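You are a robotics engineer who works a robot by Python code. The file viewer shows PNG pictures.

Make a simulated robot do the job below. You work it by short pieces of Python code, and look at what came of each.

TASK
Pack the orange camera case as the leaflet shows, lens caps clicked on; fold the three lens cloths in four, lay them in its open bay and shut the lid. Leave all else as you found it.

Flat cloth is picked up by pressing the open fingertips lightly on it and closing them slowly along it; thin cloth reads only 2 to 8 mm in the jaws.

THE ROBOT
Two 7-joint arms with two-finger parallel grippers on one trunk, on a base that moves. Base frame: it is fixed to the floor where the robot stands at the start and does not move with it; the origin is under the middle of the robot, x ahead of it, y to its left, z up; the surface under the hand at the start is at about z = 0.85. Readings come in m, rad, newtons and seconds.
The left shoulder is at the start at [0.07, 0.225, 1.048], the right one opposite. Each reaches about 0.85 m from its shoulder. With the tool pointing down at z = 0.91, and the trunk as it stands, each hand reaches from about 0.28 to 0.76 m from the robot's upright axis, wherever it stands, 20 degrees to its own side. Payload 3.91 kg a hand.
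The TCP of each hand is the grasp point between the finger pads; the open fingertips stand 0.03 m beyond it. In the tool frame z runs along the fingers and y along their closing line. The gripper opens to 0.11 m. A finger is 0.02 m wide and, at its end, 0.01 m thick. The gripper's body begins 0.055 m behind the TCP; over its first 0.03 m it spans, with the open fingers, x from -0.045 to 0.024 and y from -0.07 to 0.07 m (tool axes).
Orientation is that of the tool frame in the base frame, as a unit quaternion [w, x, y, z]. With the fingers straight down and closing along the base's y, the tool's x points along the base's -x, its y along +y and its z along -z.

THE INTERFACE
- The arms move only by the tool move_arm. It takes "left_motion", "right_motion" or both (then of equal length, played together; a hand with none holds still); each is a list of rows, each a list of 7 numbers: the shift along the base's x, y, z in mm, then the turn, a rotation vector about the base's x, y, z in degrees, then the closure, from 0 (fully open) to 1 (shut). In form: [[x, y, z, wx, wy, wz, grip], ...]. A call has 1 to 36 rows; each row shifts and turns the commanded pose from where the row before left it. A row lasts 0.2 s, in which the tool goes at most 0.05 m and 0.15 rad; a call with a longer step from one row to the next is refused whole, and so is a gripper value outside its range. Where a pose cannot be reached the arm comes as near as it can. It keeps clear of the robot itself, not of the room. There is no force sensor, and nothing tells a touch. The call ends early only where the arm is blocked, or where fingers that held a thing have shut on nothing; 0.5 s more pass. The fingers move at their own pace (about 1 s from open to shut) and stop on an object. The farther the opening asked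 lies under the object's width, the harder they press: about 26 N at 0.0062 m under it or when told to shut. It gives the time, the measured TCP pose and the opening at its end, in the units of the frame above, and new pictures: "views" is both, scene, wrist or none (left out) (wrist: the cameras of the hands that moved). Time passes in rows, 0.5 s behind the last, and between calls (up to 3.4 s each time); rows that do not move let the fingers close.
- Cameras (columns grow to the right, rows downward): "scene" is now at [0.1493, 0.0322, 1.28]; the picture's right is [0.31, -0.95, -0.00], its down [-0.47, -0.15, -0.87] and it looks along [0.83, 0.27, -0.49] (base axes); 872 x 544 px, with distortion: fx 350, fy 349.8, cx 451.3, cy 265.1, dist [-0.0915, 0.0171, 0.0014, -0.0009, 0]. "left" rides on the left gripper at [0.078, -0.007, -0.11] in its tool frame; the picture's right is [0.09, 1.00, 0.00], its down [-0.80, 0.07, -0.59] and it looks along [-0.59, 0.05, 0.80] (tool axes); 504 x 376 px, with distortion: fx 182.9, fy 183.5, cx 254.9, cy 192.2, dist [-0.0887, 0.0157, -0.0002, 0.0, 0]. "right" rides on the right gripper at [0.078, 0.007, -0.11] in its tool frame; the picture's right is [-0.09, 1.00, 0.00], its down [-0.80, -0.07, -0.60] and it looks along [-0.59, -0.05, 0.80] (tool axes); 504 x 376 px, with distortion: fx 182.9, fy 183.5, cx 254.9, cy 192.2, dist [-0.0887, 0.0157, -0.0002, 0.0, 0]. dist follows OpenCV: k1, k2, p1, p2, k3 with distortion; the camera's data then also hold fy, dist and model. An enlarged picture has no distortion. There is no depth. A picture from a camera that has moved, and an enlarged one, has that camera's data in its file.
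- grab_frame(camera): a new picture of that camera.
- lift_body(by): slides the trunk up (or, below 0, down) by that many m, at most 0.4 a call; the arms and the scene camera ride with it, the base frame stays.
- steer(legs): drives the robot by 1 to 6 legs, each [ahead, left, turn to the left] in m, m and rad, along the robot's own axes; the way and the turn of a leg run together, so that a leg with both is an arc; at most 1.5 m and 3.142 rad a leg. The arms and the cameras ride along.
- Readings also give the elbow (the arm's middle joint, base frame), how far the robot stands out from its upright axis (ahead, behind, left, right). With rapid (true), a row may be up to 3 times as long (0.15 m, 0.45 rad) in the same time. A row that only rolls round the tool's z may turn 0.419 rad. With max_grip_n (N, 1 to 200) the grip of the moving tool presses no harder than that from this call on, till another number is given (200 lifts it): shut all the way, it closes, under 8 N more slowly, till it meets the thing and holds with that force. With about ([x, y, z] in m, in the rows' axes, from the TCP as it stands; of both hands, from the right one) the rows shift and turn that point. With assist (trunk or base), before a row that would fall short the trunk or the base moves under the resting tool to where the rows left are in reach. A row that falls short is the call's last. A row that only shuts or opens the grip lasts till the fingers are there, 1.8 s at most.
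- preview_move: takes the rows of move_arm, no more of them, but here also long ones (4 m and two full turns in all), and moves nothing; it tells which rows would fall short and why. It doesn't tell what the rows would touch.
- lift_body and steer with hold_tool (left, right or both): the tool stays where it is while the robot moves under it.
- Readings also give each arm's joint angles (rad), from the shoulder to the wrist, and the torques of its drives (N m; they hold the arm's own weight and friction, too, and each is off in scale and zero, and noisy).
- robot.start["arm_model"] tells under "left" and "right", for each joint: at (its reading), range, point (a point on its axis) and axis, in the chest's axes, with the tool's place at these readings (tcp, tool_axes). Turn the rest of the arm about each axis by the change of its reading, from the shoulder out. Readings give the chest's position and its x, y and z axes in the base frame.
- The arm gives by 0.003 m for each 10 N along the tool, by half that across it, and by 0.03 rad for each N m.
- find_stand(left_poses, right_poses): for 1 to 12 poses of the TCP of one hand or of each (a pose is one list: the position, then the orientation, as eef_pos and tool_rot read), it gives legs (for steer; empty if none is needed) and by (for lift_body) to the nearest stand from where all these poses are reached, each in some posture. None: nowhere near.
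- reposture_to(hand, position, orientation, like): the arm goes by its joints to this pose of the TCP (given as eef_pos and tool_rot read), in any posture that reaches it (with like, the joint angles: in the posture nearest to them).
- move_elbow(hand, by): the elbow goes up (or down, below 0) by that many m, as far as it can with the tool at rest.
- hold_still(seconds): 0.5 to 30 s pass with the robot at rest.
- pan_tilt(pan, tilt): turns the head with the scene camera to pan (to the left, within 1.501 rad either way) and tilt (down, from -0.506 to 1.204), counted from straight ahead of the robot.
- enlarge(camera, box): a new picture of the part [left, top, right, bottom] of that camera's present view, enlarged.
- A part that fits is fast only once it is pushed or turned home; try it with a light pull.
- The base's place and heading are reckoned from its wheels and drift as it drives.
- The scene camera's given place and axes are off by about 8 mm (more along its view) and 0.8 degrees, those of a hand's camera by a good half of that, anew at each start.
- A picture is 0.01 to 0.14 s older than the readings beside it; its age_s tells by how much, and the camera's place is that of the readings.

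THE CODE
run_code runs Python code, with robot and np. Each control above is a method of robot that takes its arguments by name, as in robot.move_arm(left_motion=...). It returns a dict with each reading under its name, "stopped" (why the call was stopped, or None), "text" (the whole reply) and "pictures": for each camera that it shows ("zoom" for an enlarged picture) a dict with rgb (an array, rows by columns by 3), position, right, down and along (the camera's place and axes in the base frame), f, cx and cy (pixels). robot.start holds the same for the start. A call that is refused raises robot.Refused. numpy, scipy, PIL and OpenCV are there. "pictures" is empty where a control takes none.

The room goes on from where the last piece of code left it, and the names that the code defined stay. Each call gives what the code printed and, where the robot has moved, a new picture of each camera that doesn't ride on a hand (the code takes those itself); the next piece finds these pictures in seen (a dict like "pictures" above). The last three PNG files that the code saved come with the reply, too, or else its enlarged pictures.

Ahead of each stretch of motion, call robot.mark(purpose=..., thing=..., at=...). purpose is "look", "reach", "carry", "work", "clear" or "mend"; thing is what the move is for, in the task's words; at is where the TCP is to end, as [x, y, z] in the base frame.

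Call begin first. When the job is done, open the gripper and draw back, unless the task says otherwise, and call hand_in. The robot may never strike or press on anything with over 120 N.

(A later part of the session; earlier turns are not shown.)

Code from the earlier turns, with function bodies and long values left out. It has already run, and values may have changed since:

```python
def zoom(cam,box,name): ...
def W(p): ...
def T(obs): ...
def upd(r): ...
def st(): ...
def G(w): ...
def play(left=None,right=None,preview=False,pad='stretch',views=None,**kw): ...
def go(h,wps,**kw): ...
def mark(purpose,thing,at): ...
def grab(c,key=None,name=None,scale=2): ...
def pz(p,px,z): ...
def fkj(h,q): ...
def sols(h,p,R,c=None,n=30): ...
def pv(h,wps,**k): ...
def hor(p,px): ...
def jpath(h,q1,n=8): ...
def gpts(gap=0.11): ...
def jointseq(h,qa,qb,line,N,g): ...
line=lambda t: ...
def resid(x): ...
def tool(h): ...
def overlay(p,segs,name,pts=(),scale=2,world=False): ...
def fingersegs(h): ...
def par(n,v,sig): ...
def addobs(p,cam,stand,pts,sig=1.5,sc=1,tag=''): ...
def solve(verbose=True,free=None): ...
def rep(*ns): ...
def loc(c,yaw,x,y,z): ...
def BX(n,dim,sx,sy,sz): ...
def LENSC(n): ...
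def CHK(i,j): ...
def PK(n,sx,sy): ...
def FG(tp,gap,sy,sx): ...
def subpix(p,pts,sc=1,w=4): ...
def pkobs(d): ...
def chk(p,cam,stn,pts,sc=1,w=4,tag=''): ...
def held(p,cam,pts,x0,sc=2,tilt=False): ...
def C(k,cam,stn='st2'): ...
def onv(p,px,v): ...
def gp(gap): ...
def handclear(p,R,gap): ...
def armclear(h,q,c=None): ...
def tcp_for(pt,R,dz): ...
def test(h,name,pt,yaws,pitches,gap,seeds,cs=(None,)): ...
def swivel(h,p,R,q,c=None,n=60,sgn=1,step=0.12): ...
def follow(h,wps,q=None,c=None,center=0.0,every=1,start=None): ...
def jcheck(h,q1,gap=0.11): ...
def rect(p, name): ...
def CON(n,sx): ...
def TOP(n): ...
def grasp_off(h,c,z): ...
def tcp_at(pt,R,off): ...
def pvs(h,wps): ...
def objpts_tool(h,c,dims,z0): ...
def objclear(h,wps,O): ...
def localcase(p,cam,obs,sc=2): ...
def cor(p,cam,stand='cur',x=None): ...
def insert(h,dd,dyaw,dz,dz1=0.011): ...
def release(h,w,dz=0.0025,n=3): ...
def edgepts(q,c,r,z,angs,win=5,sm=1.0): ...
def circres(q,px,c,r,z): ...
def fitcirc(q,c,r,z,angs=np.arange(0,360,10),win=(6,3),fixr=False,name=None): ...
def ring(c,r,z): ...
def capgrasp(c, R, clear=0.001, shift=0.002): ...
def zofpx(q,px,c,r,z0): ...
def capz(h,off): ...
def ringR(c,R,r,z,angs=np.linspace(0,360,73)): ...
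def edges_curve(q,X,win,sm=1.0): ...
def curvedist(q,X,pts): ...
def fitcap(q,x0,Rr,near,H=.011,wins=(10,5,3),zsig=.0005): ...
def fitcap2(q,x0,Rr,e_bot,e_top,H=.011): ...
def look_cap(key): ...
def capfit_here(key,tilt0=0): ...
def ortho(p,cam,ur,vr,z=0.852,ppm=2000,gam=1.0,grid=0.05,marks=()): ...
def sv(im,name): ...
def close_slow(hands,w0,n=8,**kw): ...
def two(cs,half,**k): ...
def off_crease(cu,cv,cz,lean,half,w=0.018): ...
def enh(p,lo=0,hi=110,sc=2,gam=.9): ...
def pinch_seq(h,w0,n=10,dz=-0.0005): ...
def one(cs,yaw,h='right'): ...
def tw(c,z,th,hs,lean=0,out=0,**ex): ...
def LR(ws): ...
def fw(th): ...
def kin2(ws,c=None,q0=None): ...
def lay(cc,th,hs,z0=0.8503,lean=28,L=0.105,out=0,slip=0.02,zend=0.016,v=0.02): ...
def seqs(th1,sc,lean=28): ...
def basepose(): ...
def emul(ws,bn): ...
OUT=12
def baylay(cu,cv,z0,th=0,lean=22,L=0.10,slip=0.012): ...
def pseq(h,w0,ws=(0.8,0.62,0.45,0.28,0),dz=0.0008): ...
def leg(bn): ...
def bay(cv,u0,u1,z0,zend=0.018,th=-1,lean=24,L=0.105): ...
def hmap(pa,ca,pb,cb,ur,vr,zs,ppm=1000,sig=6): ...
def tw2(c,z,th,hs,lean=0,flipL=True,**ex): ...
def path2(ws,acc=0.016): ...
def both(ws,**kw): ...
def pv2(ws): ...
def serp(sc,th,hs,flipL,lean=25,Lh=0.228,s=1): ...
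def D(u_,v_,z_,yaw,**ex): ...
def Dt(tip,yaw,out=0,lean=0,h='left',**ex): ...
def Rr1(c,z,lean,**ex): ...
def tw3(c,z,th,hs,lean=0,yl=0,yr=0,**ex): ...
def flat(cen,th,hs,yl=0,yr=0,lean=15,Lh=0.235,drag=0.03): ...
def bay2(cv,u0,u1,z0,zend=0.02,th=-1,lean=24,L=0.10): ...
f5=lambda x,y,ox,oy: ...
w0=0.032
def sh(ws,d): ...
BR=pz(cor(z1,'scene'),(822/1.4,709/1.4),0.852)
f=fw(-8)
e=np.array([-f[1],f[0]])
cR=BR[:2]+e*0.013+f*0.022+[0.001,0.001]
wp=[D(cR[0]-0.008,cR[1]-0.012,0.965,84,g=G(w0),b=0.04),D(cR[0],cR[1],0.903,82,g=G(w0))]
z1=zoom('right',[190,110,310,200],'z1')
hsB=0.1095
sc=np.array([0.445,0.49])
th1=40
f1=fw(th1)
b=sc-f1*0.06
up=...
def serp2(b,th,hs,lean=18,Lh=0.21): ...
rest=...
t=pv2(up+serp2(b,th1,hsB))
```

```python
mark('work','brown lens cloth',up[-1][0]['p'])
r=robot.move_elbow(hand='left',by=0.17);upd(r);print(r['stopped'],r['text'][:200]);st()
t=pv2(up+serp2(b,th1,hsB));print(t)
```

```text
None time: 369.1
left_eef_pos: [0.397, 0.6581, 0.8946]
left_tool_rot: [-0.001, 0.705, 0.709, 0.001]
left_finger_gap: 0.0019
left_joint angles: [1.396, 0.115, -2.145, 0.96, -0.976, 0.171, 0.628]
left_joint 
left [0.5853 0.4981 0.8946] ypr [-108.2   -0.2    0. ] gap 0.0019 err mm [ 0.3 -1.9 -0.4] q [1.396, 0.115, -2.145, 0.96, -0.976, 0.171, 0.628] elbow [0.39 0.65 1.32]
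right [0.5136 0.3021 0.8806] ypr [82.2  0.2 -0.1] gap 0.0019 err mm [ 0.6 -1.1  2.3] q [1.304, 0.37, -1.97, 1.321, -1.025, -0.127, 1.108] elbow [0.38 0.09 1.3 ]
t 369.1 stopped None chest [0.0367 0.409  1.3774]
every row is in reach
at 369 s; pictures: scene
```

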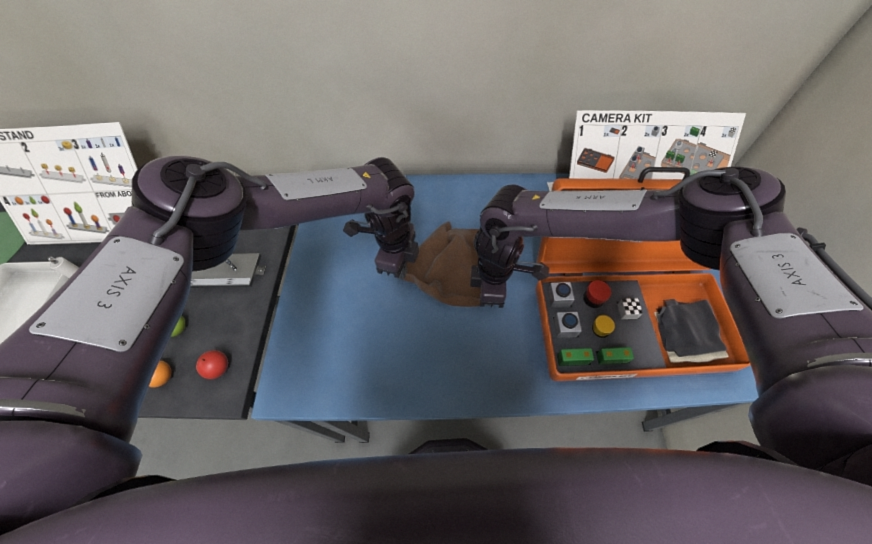

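```python
both(up);st()
z1=zoom('left',[170,60,340,200],'z1');z2=zoom('right',[165,60,335,200],'z2');sv(np.hstack([enh(z1,0,130,1.5),enh(z2,0,100,1.5)]),'z1')
z3=zoom('scene',[320,260,520,440],'z3');sv(enh(z3,0,140,1.5),'z3')
```

```text
left [0.3202 0.5253 1.1218] ypr [-50.3  -0.    0. ] gap 0.0019 err mm [ 0.8 -2.3 -0.2] q [1.969, 0.641, -1.902, 2.464, -1.272, 0.129, 2.48] elbow [0.33 0.8  1.47]
right [0.4604 0.3582 1.1216] ypr [130.    0.1   0.1] gap 0.0019 err mm [ 0.1 -1.6 -0.4] q [1.929, 0.372, -1.944, 1.874, -1.244, 0.244, 0.787] elbow [0.37 0.09 1.47]
t 373.2 stopped None chest [0.0359 0.4096 1.3764]
at 374 s; pictures: scene, z2.png, z1.png, z3.png
```

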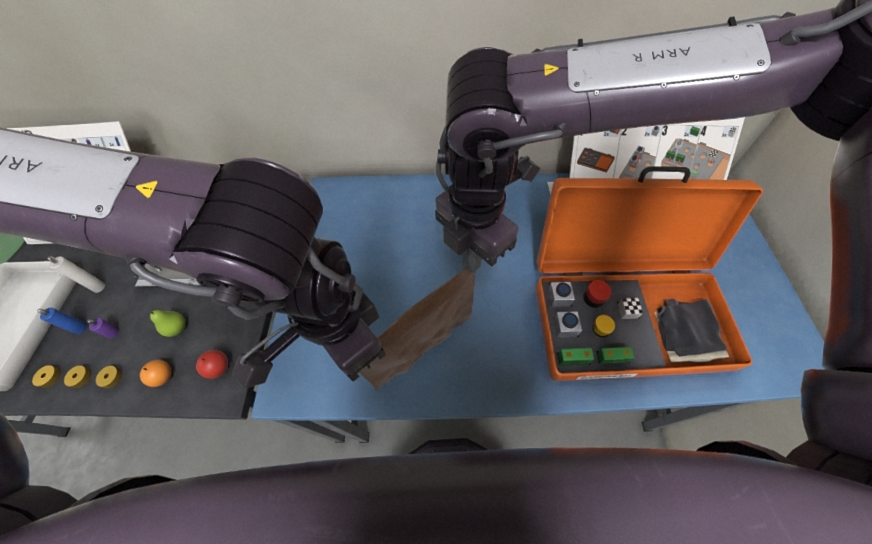

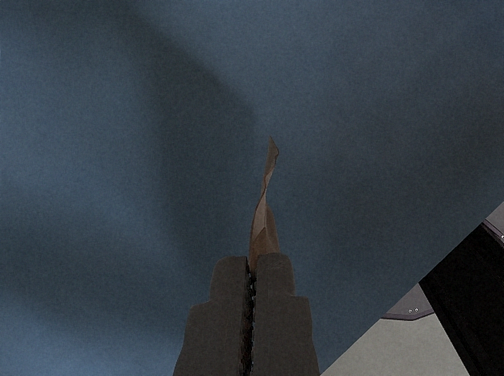

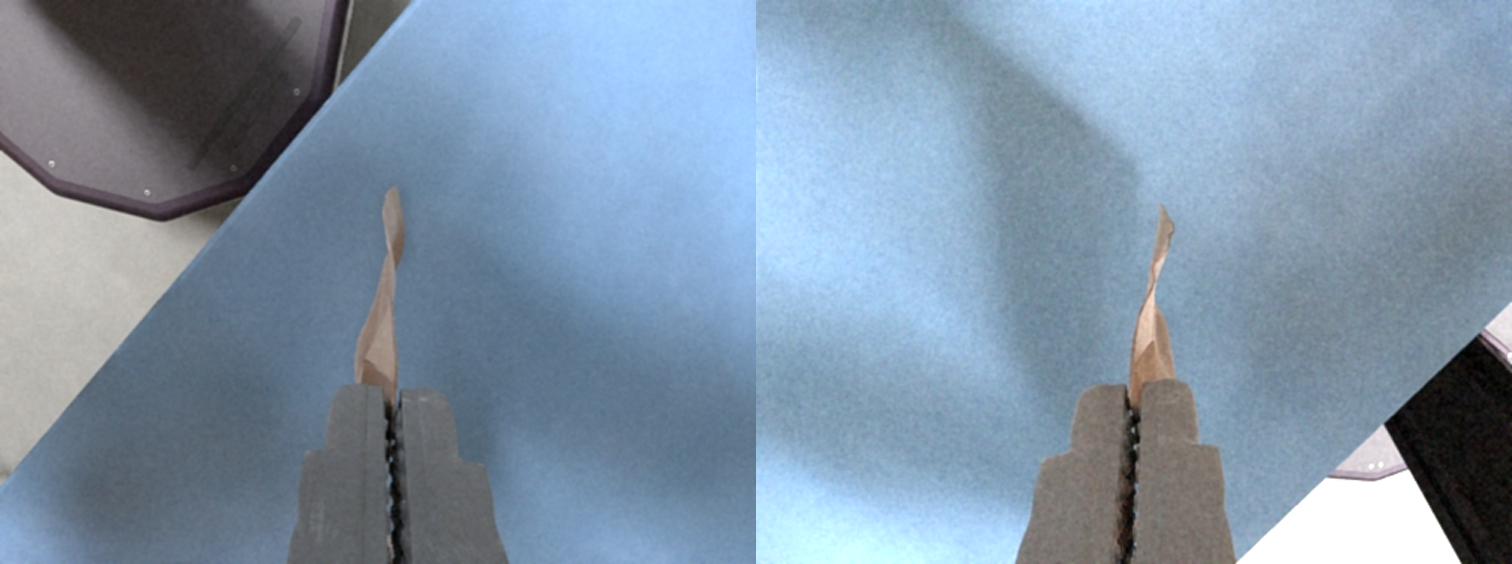

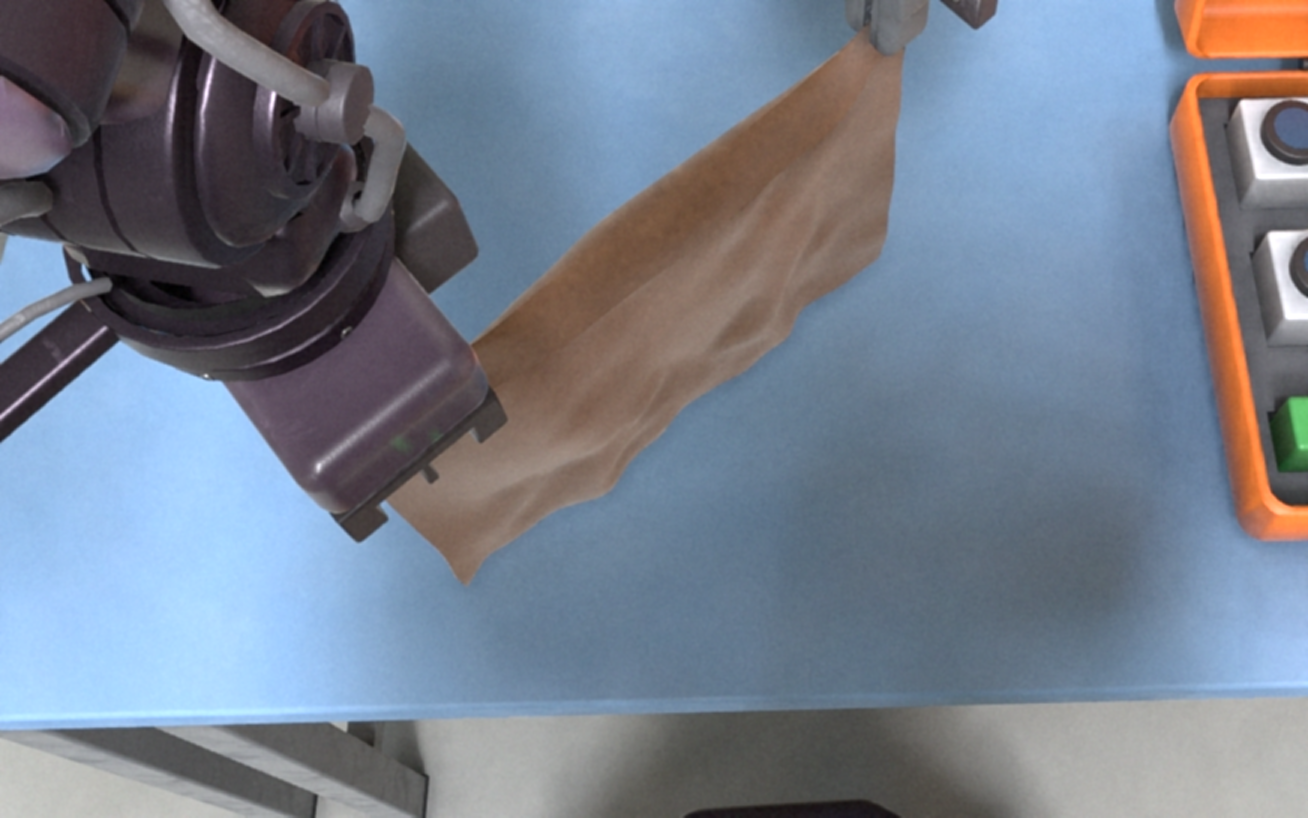

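```python
q1=cor(z1,'left');q2=cor(z2,'right');q3=cor(z3,'scene')
XL=T([(q1,(394/1.5,187/1.5)),(q3,(467/1.5,584/1.5))]);XR=T([(q2,(272,137)),(q3,(880/1.5,255/1.5))]);print(XL,XR)
Lh=1.092-(XL[0][2]+XR[0][2])/2;print(Lh,np.linalg.norm(XL[0]-XR[0]))
```

```text
(array([0.3157, 0.5367, 0.8932]), [0.0001, 0.0001]) (array([0.4576, 0.3514, 0.8879]), [0.0004, 0.0004])
0.20141913977111603 0.23343993265053575
at 374 s; pictures: none, as the robot has not moved
```

```python
z=0.8503;Lh=0.203
ph1=[tw(b-f1*0.006,z+Lh+0.008,th1,hsB,0,0,v=0.02,b=0.008),tw(b+f1*0.035,z+Lh-0.02,th1,hsB,0,0,v=0.022),tw(b+f1*0.145,z+Lh-0.122,th1,hsB,0,0,v=0.022)]
t=pv2(ph1);print(t)
if 'every' in t:
    mark('work','brown lens cloth',ph1[-1][0]['p']);both(ph1);st()
    z1=zoom('left',[90,60,370,240],'z1');z2=zoom('right',[135,60,415,240],'z2');sv(np.hstack([enh(z1,0,130,1.5),enh(z2,0,100,1.5)]),'z1')
    z3=zoom('scene',[320,250,520,430],'z3');sv(enh(z3,0,140,1.5),'z3')
    sv(ortho(z3,'scene',(0.27,0.60),(0.32,0.68),z=0.852,ppm=2400,gam=.7),'z2')
```

```text
every row is in reach
left [0.4407 0.6273 0.961 ] ypr [-50.3  -0.    0. ] gap 0.0019 err mm [ 1.  -1.2 -0.3] q [1.635, 0.798, -2.187, 1.892, -1.011, -0.131, 1.733] elbow [0.32 0.84 1.38]
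right [0.5815 0.4587 0.9602] ypr [129.9   0.1   0.1] gap 0.0019 err mm [ 1.  -2.1 -1.1] q [1.489, -0.22, -2.162, 0.789, -1.086, 0.33, 0.422] elbow [0.39 0.27 1.34]
t 377.0 stopped None chest [0.0371 0.4114 1.3771]
at 377 s; pictures: scene, z1.png, z3.png, z2.png
```

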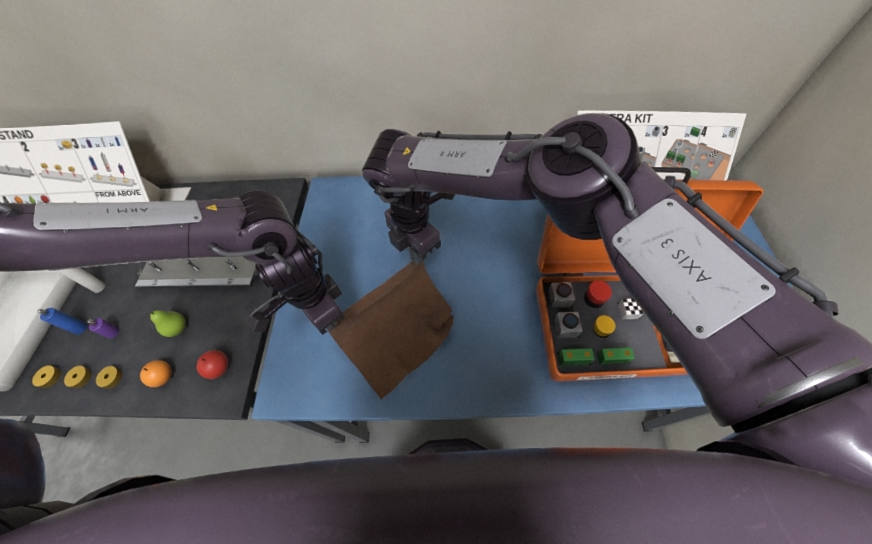

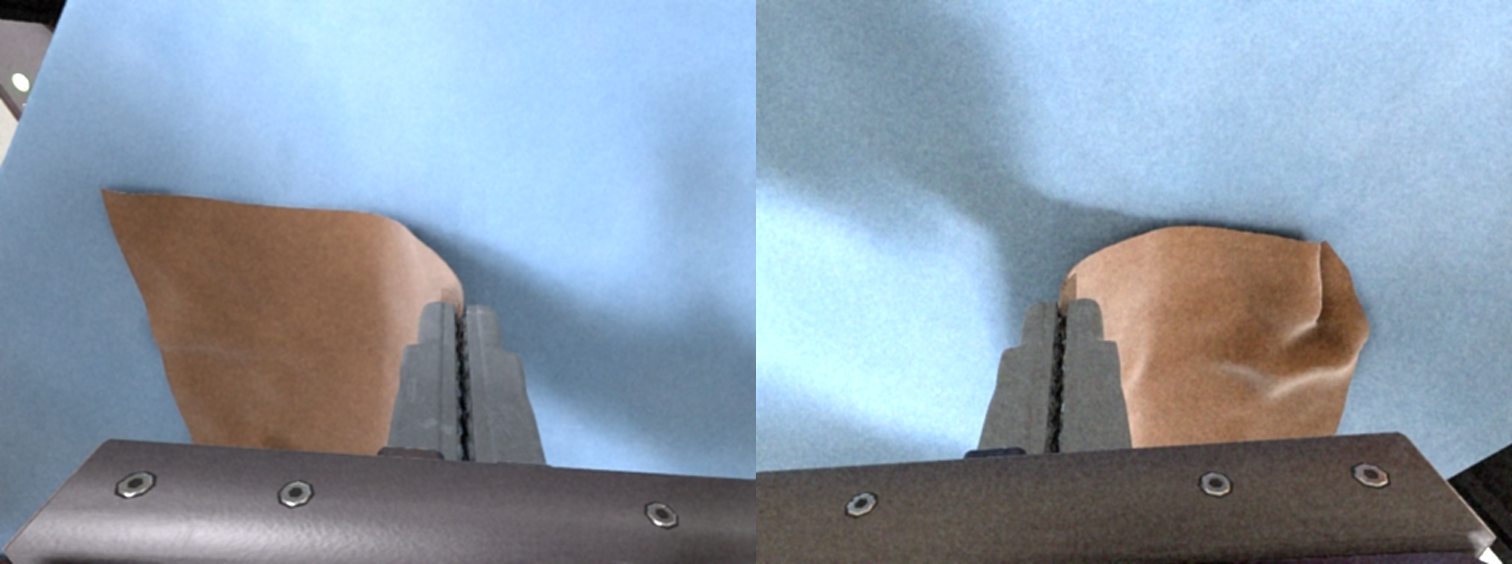

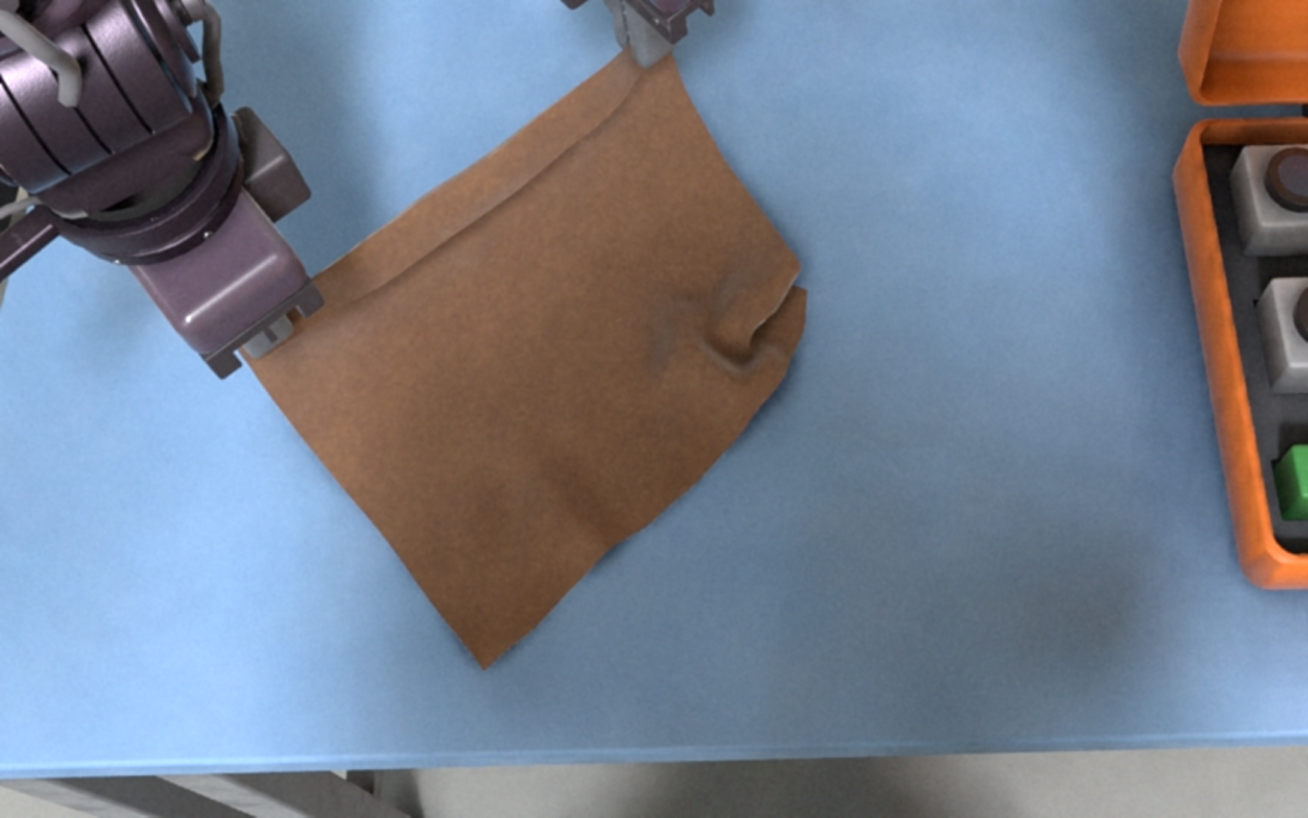

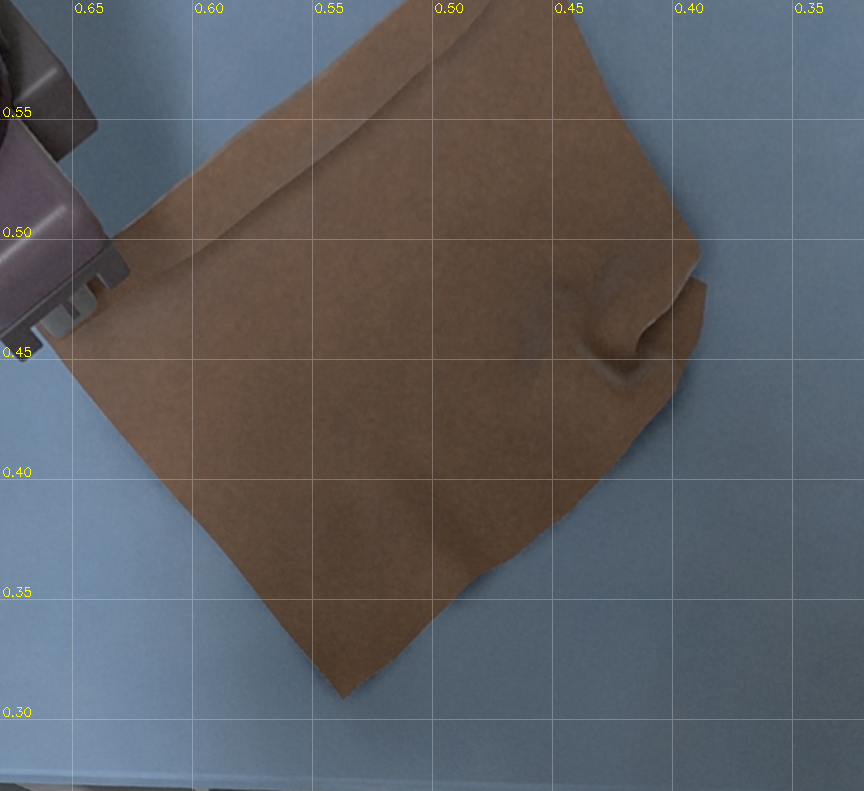

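```python
for d in(0.05,0.04,0.03):
    dr=[tw(b+f1*(0.145+d),z+0.075,th1,hsB,0,0,v=0.018)];t=pv2(dr);print(d,t)
    if 'every' in t: break
else:
    for ln in(10,18):
        dr=[tw(b+f1*(0.145+0.045),z+0.075,th1,hsB,ln,0,v=0.018)];t=pv2(dr);print(ln,t)
        if 'every' in t: break
```

```text
0.05 right hand would fall short: row 3, 4 (row 3: the arm would meet the robot's body @[0.61 0.49 0.96]
0.04 right hand would fall short: row 2, 3 (row 2: the arm would meet the robot's body @[0.6  0.48 0.96]
0.03 every row is in reach
at 377 s; pictures: scene
```

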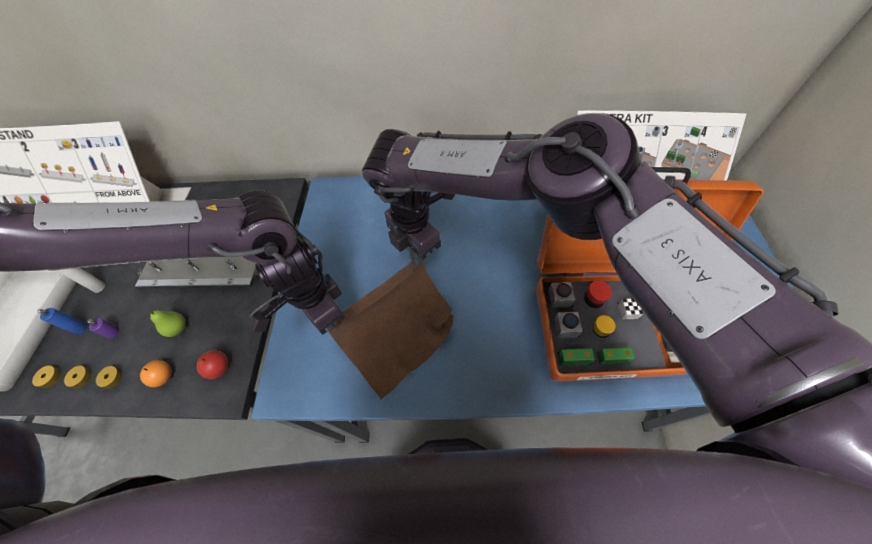

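```python
dr=[tw(b+f1*(0.145+0.058),z+0.075,th1,hsB,12,0,v=0.018)];t=pv2(dr);print(t)
if 'every' in t:
    mark('mend','brown lens cloth',dr[-1][0]['p']);both(dr);st()
    z2=zoom('right',[200,80,420,230],'z2');sv(enh(z2,0,100,2),'z1')
    z3=zoom('scene',[310,230,510,410],'z3');sv(enh(z3,0,140,1.5),'z3')
    sv(ortho(z3,'scene',(0.29,0.62),(0.34,0.70),z=0.852,ppm=2400,gam=.7),'z2')
```

```text
every row is in reach
left [0.4799 0.6607 0.9544] ypr [-50.   -0.   11.9] gap 0.0019 err mm [ 0.5 -1.1 -0.2] q [1.595, 0.799, -2.161, 1.834, -1.035, -0.335, 1.695] elbow [0.32 0.84 1.37]
right [0.6205 0.4919 0.9543] ypr [129.9  -0.  -12.1] gap 0.0019 err mm [ 0.3 -2.1 -0.3] q [1.454, -0.211, -2.138, 0.756, -0.895, 0.211, 0.431] elbow [0.39 0.27 1.33]
t 378.7 stopped None chest [0.0369 0.4115 1.3752]
at 379 s; pictures: scene, z1.png, z3.png, z2.png
```

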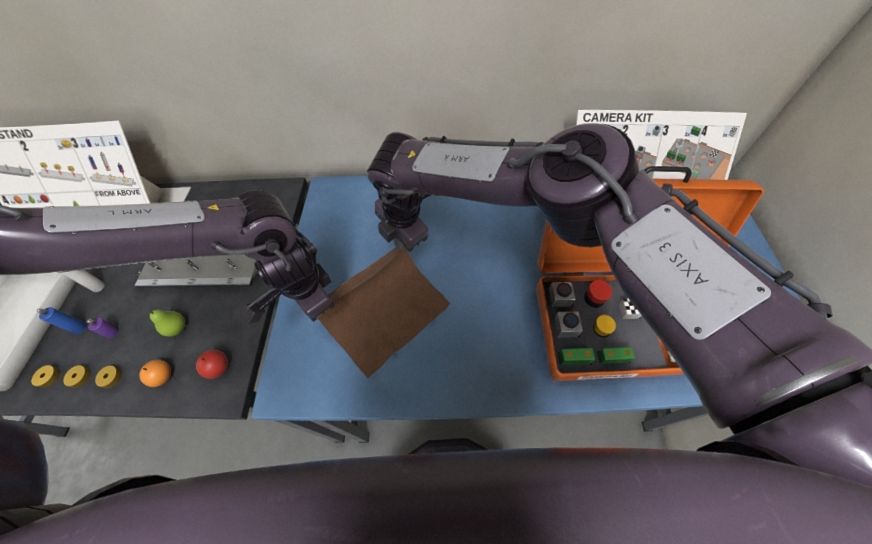

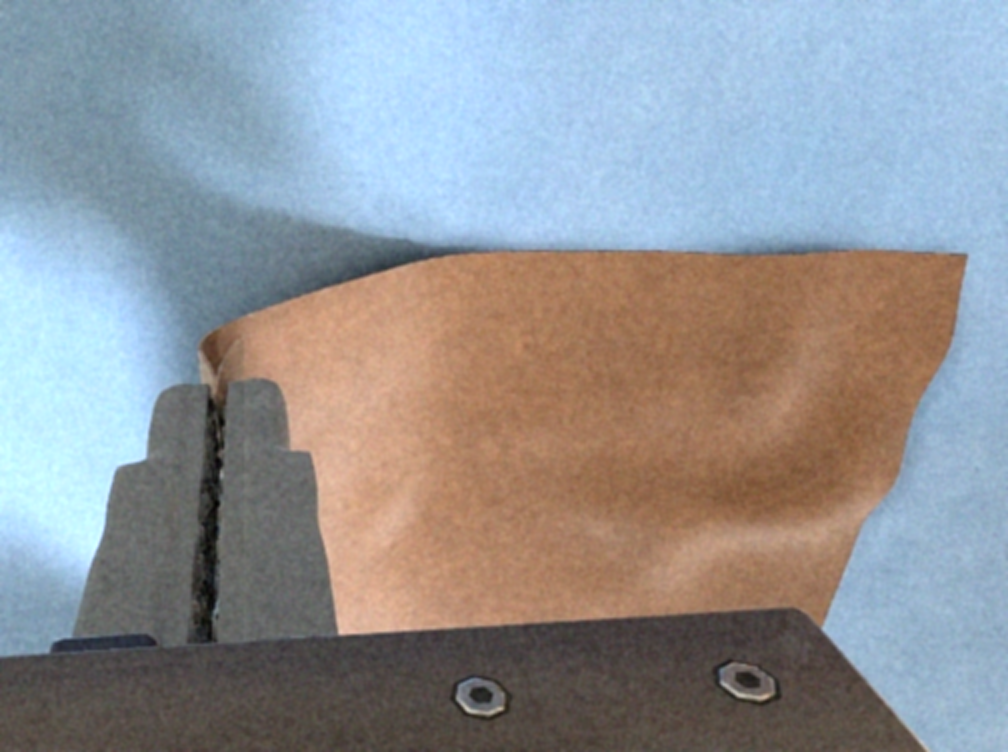

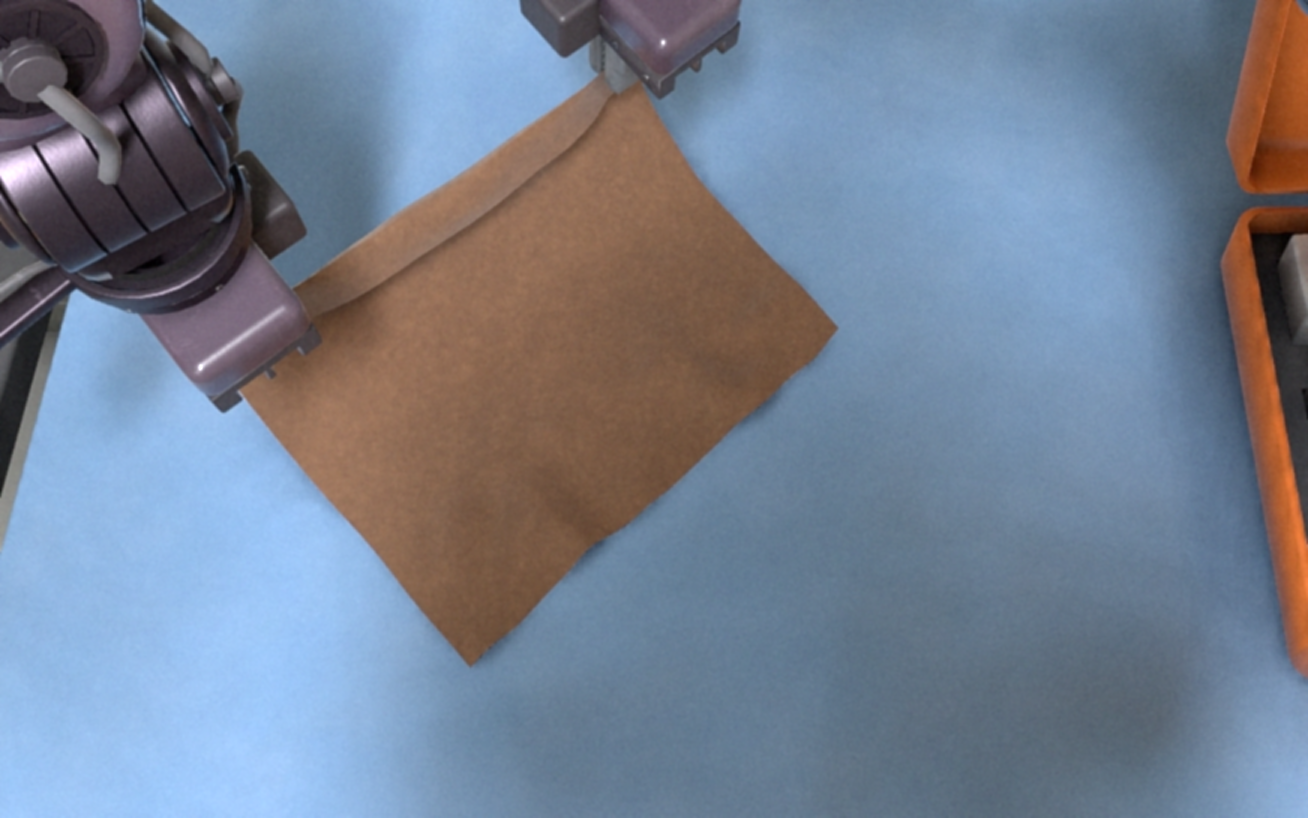

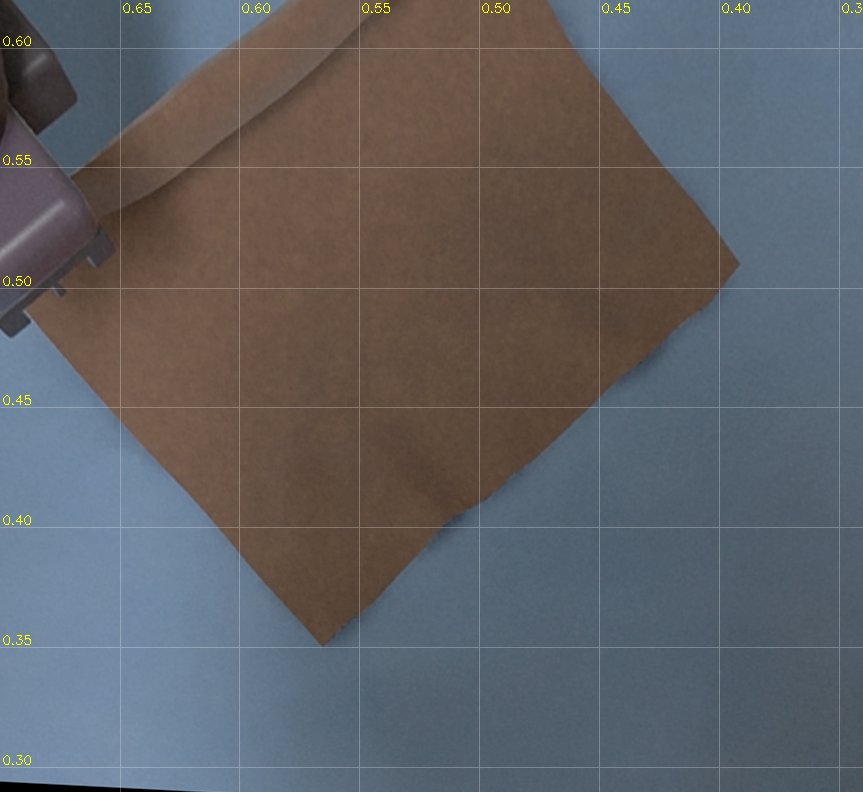

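```python
b2=np.array([0.4305,0.478])+[-0.0005,0.0016];th1=41.5;f1=fw(th1)
ph2=[tw(b2+f1*0.11,z+0.078,th1,hsB,10,0,v=0.02),tw(b2+f1*0.058,z+0.053,th1,hsB,6,0,v=0.018),tw(b2+f1*0.031,z+0.027,th1,hsB,0,0,v=0.015,b=0.012),tw(b2+f1*0.035,z+0.004,th1,hsB,0,0,v=0.01)]
t=pv2(ph2);print(t)
if 'every' in t:
    mark('work','brown lens cloth',ph2[-1][0]['p']);both(ph2);st()
    z1=zoom('left',[170,90,390,230],'z1');z2=zoom('right',[115,90,335,230],'z2');sv(np.hstack([enh(z1,0,130,1.5),enh(z2,0,100,1.5)]),'z1')
    z3=zoom('scene',[310,240,490,400],'z3');sv(enh(z3,0,140,1.5),'z3')
```

```text
every row is in reach
left [0.3843 0.5831 0.8845] ypr [-48.6  -0.1  -0.1] gap 0.0019 err mm [ 0.6 -1.7  0.2] q [1.361, 0.689, -2.143, 1.859, -0.922, -0.347, 1.819] elbow [0.33 0.81 1.32]
right [0.5288 0.4185 0.8843] ypr [131.4   0.1   0. ] gap 0.0019 err mm [ 0.1 -2.3  0. ] q [1.379, -0.047, -2.161, 1.038, -0.967, 0.108, 0.459] elbow [0.39 0.22 1.31]
t 381.3 stopped None chest [0.037  0.4108 1.3769]
at 381 s; pictures: scene, z2.png, z1.png, z3.png
```

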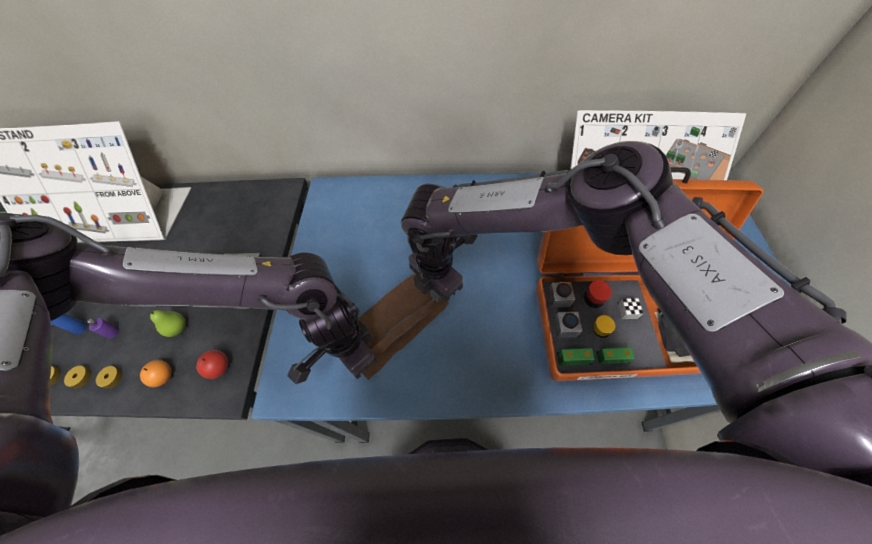

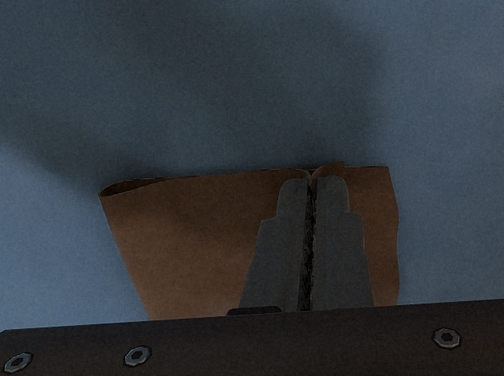

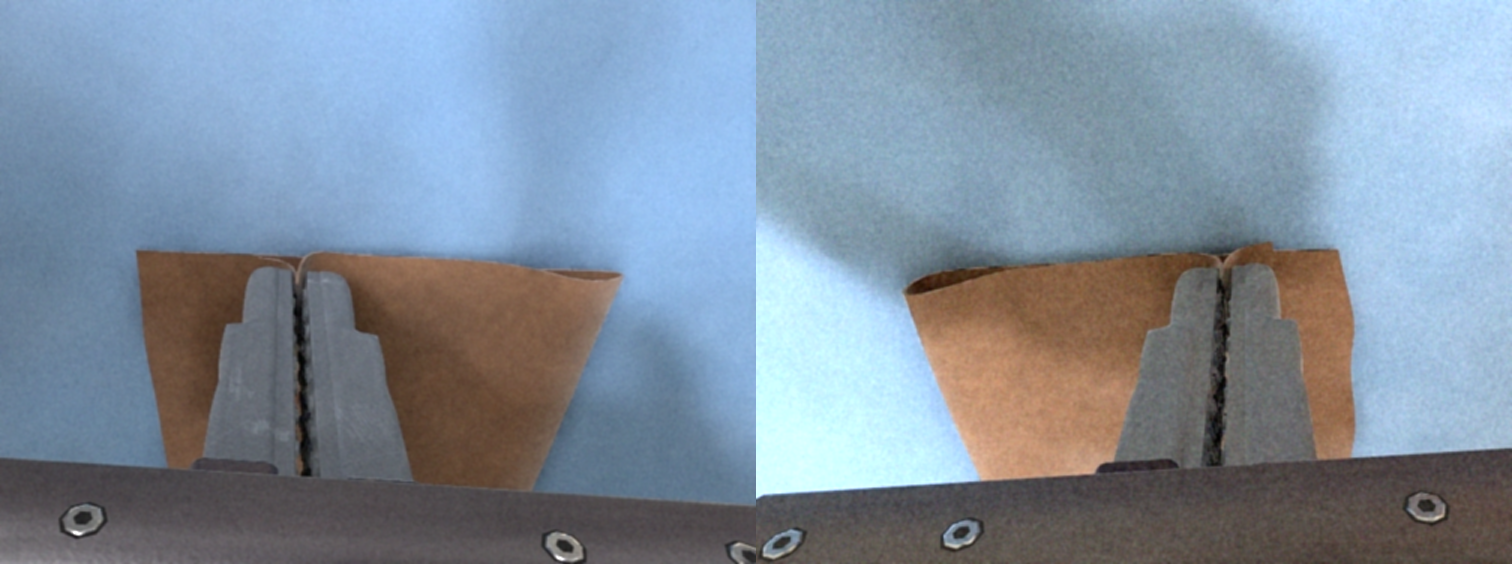

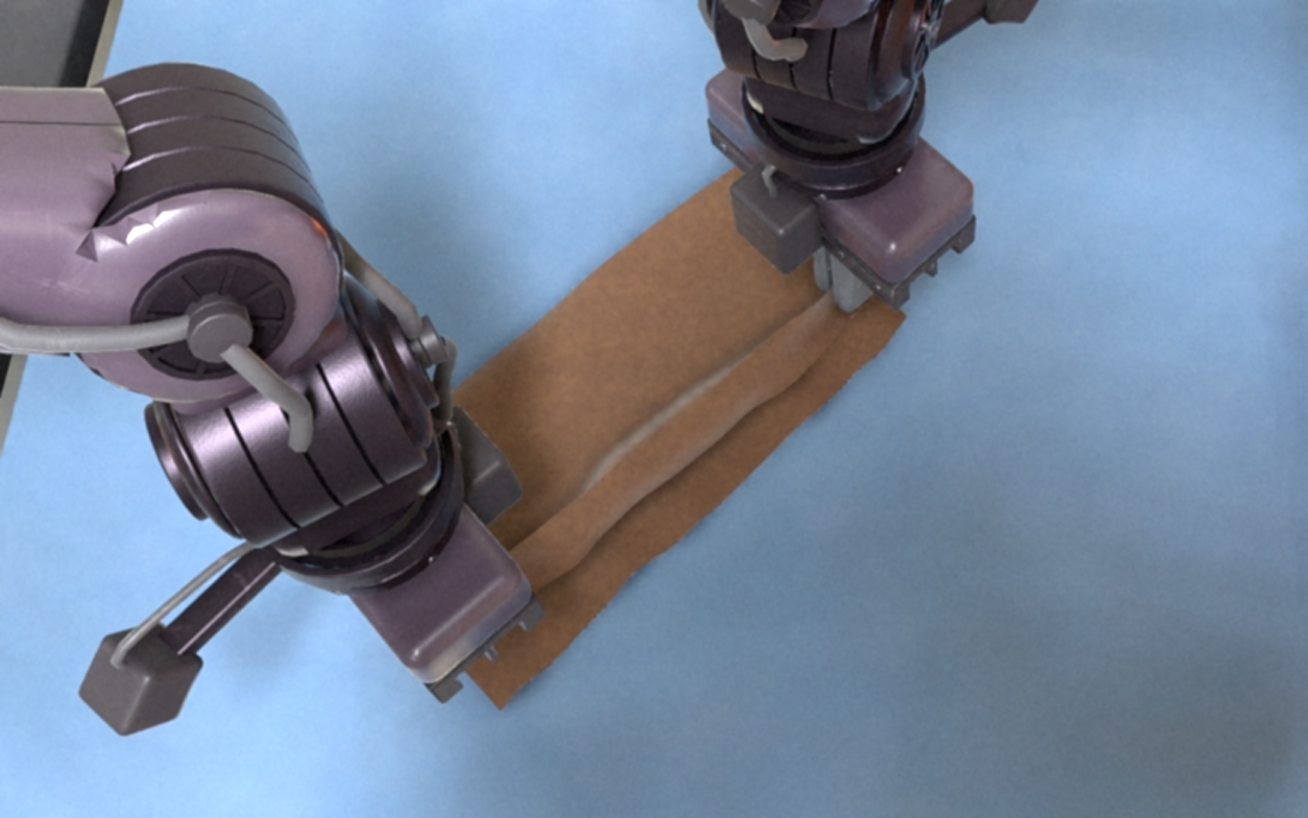

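```python
def pose(c,zt,dl=0.0,g=None):
    w=tw(c,zt,th1,hsB,0,0);w[0]['p']=w[0]['p']+np.array([*(f1*dl),0]);return w
rows={'left':[],'right':[]}
for s,zt,g in((0.035,0.8525,0.0),(0.035,0.8508,0.0),(0.033,0.8508,0.012),(0.029,0.8508,0.012),(0.027,0.8508,0.022),(0.024,0.8508,0.022),(0.022,0.8508,0.031),(0.0195,0.8508,0.031),(0.019,0.8508,0.031)):
    w=pose(b2+f1*s,zt,-0.004)
    for h,d in zip(('left','right'),w): rows[h].append((W(d['p']),d['R'],G(g) if g>0 else 1.0))
play(**rows);st()
z1=zoom('left',[170,90,390,230],'z1');z2=zoom('right',[115,90,335,230],'z2');sv(np.hstack([enh(z1,0,130,1.5),enh(z2,0,100,1.5)]),'z1')
mark('clear','brown lens cloth',tw(b2+f1*0.04,0.94,th1-14,hsB+0.005,0)[0]['p'])
both([tw(b2+f1*0.018,0.885,th1,hsB,0,0,v=0.02,b=0.015),tw(b2+f1*0.045,0.945,th1-16,hsB+0.005,0,g=G(0.05))]);st()
pl=grab('left','n2l');pr=grab('right','n2r')
z3=zoom('scene',[310,240,490,400],'z3');sv(enh(z3,0,140,1.5),'z3')
sv(np.hstack([ortho(pl,'left',(0.32,0.63),(0.36,0.68),z=0.854,ppm=1600,gam=.6),ortho(z3,'scene',(0.32,0.63),(0.36,0.68),z=0.854,ppm=1600,gam=.7),ortho(pr,'right',(0.32,0.63),(0.36,0.68),z=0.854,ppm=1600,gam=.5)]),'z2')
```

```text
left [0.3691 0.5702 0.8814] ypr [-48.6   0.   -0.1] gap 0.0304 err mm [ 0.4 -1.4  0.6] q [1.353, 0.654, -2.161, 1.883, -0.913, -0.375, 1.871] elbow [0.34 0.81 1.31]
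right [0.5171 0.4077 0.8813] ypr [131.4   0.1   0.1] gap 0.0304 err mm [ 0.3 -2.5  0.5] q [1.395, -0.007, -2.182, 1.122, -0.942, 0.084, 0.494] elbow [0.4  0.2  1.31]
t 383.5 stopped None chest [0.0362 0.4104 1.3768]
left [0.4151 0.611  0.9752] ypr [-64.4  -0.1  -0.3] gap 0.0505 err mm [ 0.7 -1.8  0.2] q [1.63, 0.815, -2.14, 1.997, -1.07, -0.169, 1.567] elbow [0.32 0.84 1.38]
right [0.5129 0.4043 0.975 ] ypr [115.7  -0.1  -0. ] gap 0.0505 err mm [-0.1 -1.7  0. ] q [1.557, 0.122, -2.025, 1.379, -1.121, 0.065, 0.833] elbow [0.4  0.17 1.36]
t 385.9 stopped None chest [0.0368 0.4105 1.3771]
at 386 s; pictures: scene, z1.png, z3.png, z2.png
```

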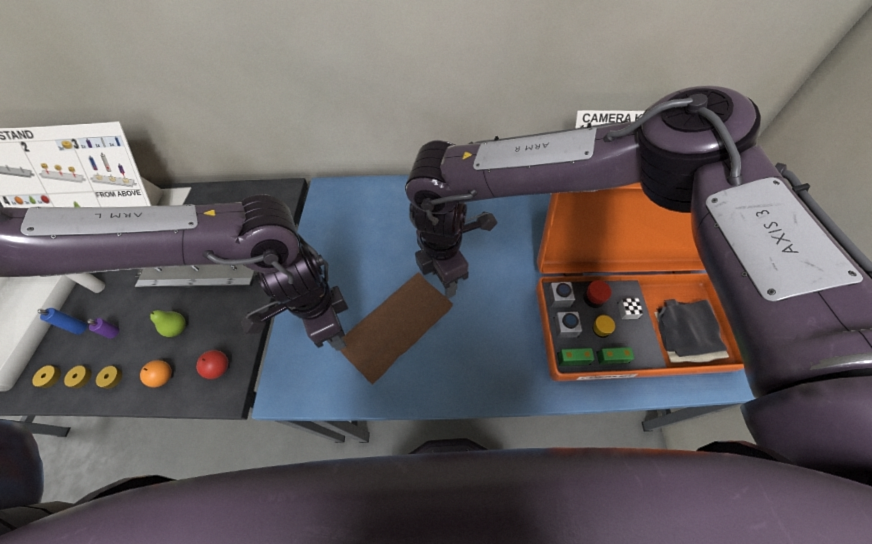

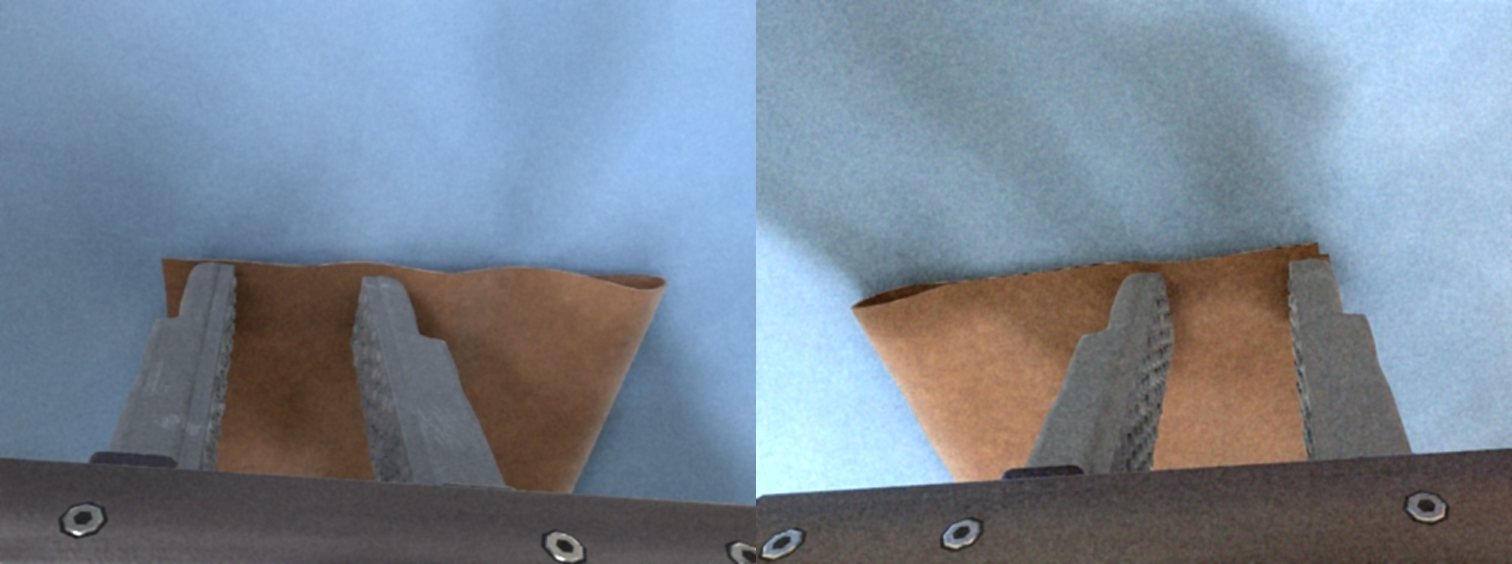

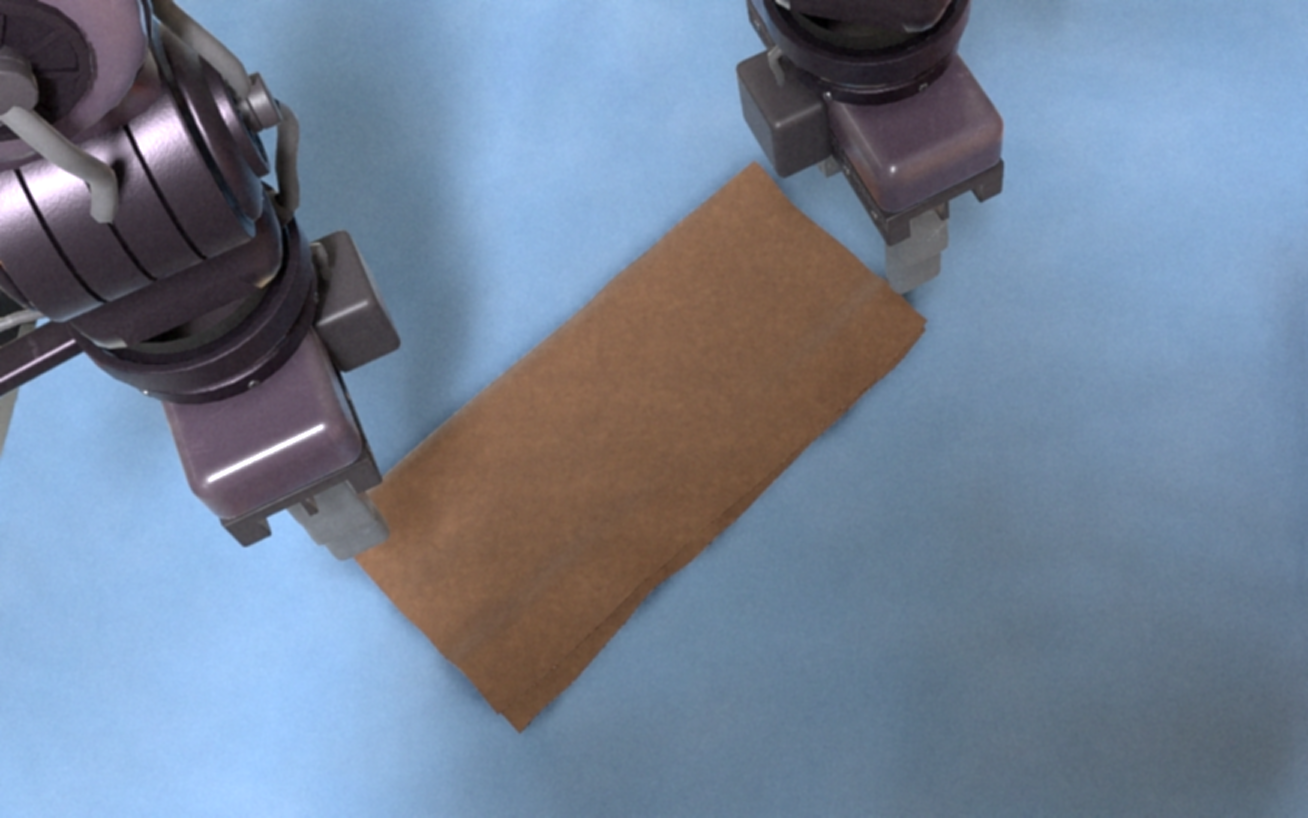

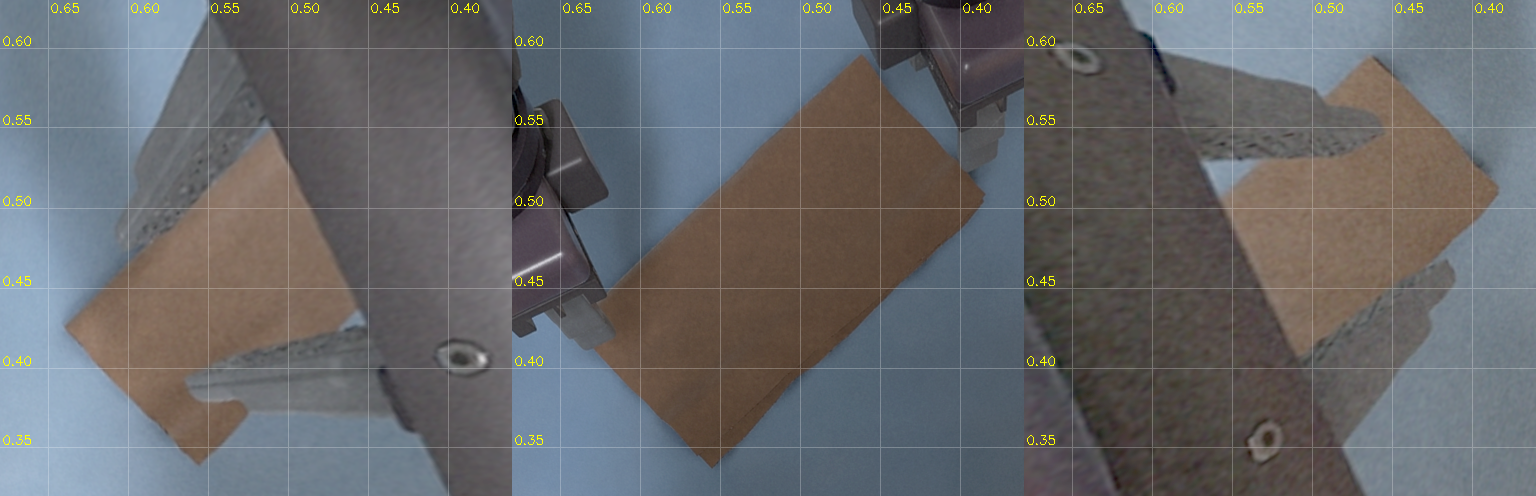

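```python
c2=np.array([0.468,0.5137]);th2=-46.5;w0=0.05;hs2=0.0405
A=[tw(c2+[-0.005,-0.003],0.925,-10,0.072,0,7,g=G(w0),b=0.05),tw(c2,0.885,th2,hs2,0,OUT,g=G(w0),b=0.02),tw(c2,0.8505,th2,hs2,0,OUT,g=G(w0),v=0.012)]
t=pv2(A);print(t)
if 'every' in t:
    mark('reach','brown lens cloth',A[-1][0]['p']);both(A);st()
    pl=grab('left');pr=grab('right');sv(np.hstack([enh(pl,0,140,1.5),enh(pr,0,110,1.5)]),'z1')
```

```text
every row is in reach
left [0.5027 0.5433 0.882 ] ypr [-136.6   12.1   -0.2] gap 0.0505 err mm [ 0.8 -2.6  2.2] q [1.415, 0.401, -2.173, 1.304, -0.864, 0.229, 0.141] elbow [0.38 0.74 1.32]
right [0.4343 0.4801 0.8824] ypr [43.6 12.  -0. ] gap 0.0505 err mm [ 0.2 -1.4  2.6] q [1.154, 0.105, -1.873, 1.417, -0.963, -0.463, 2.035] elbow [0.37 0.17 1.25]
t 389.4 stopped None chest [0.0354 0.4096 1.3776]
at 389 s; pictures: scene, z1.png
```

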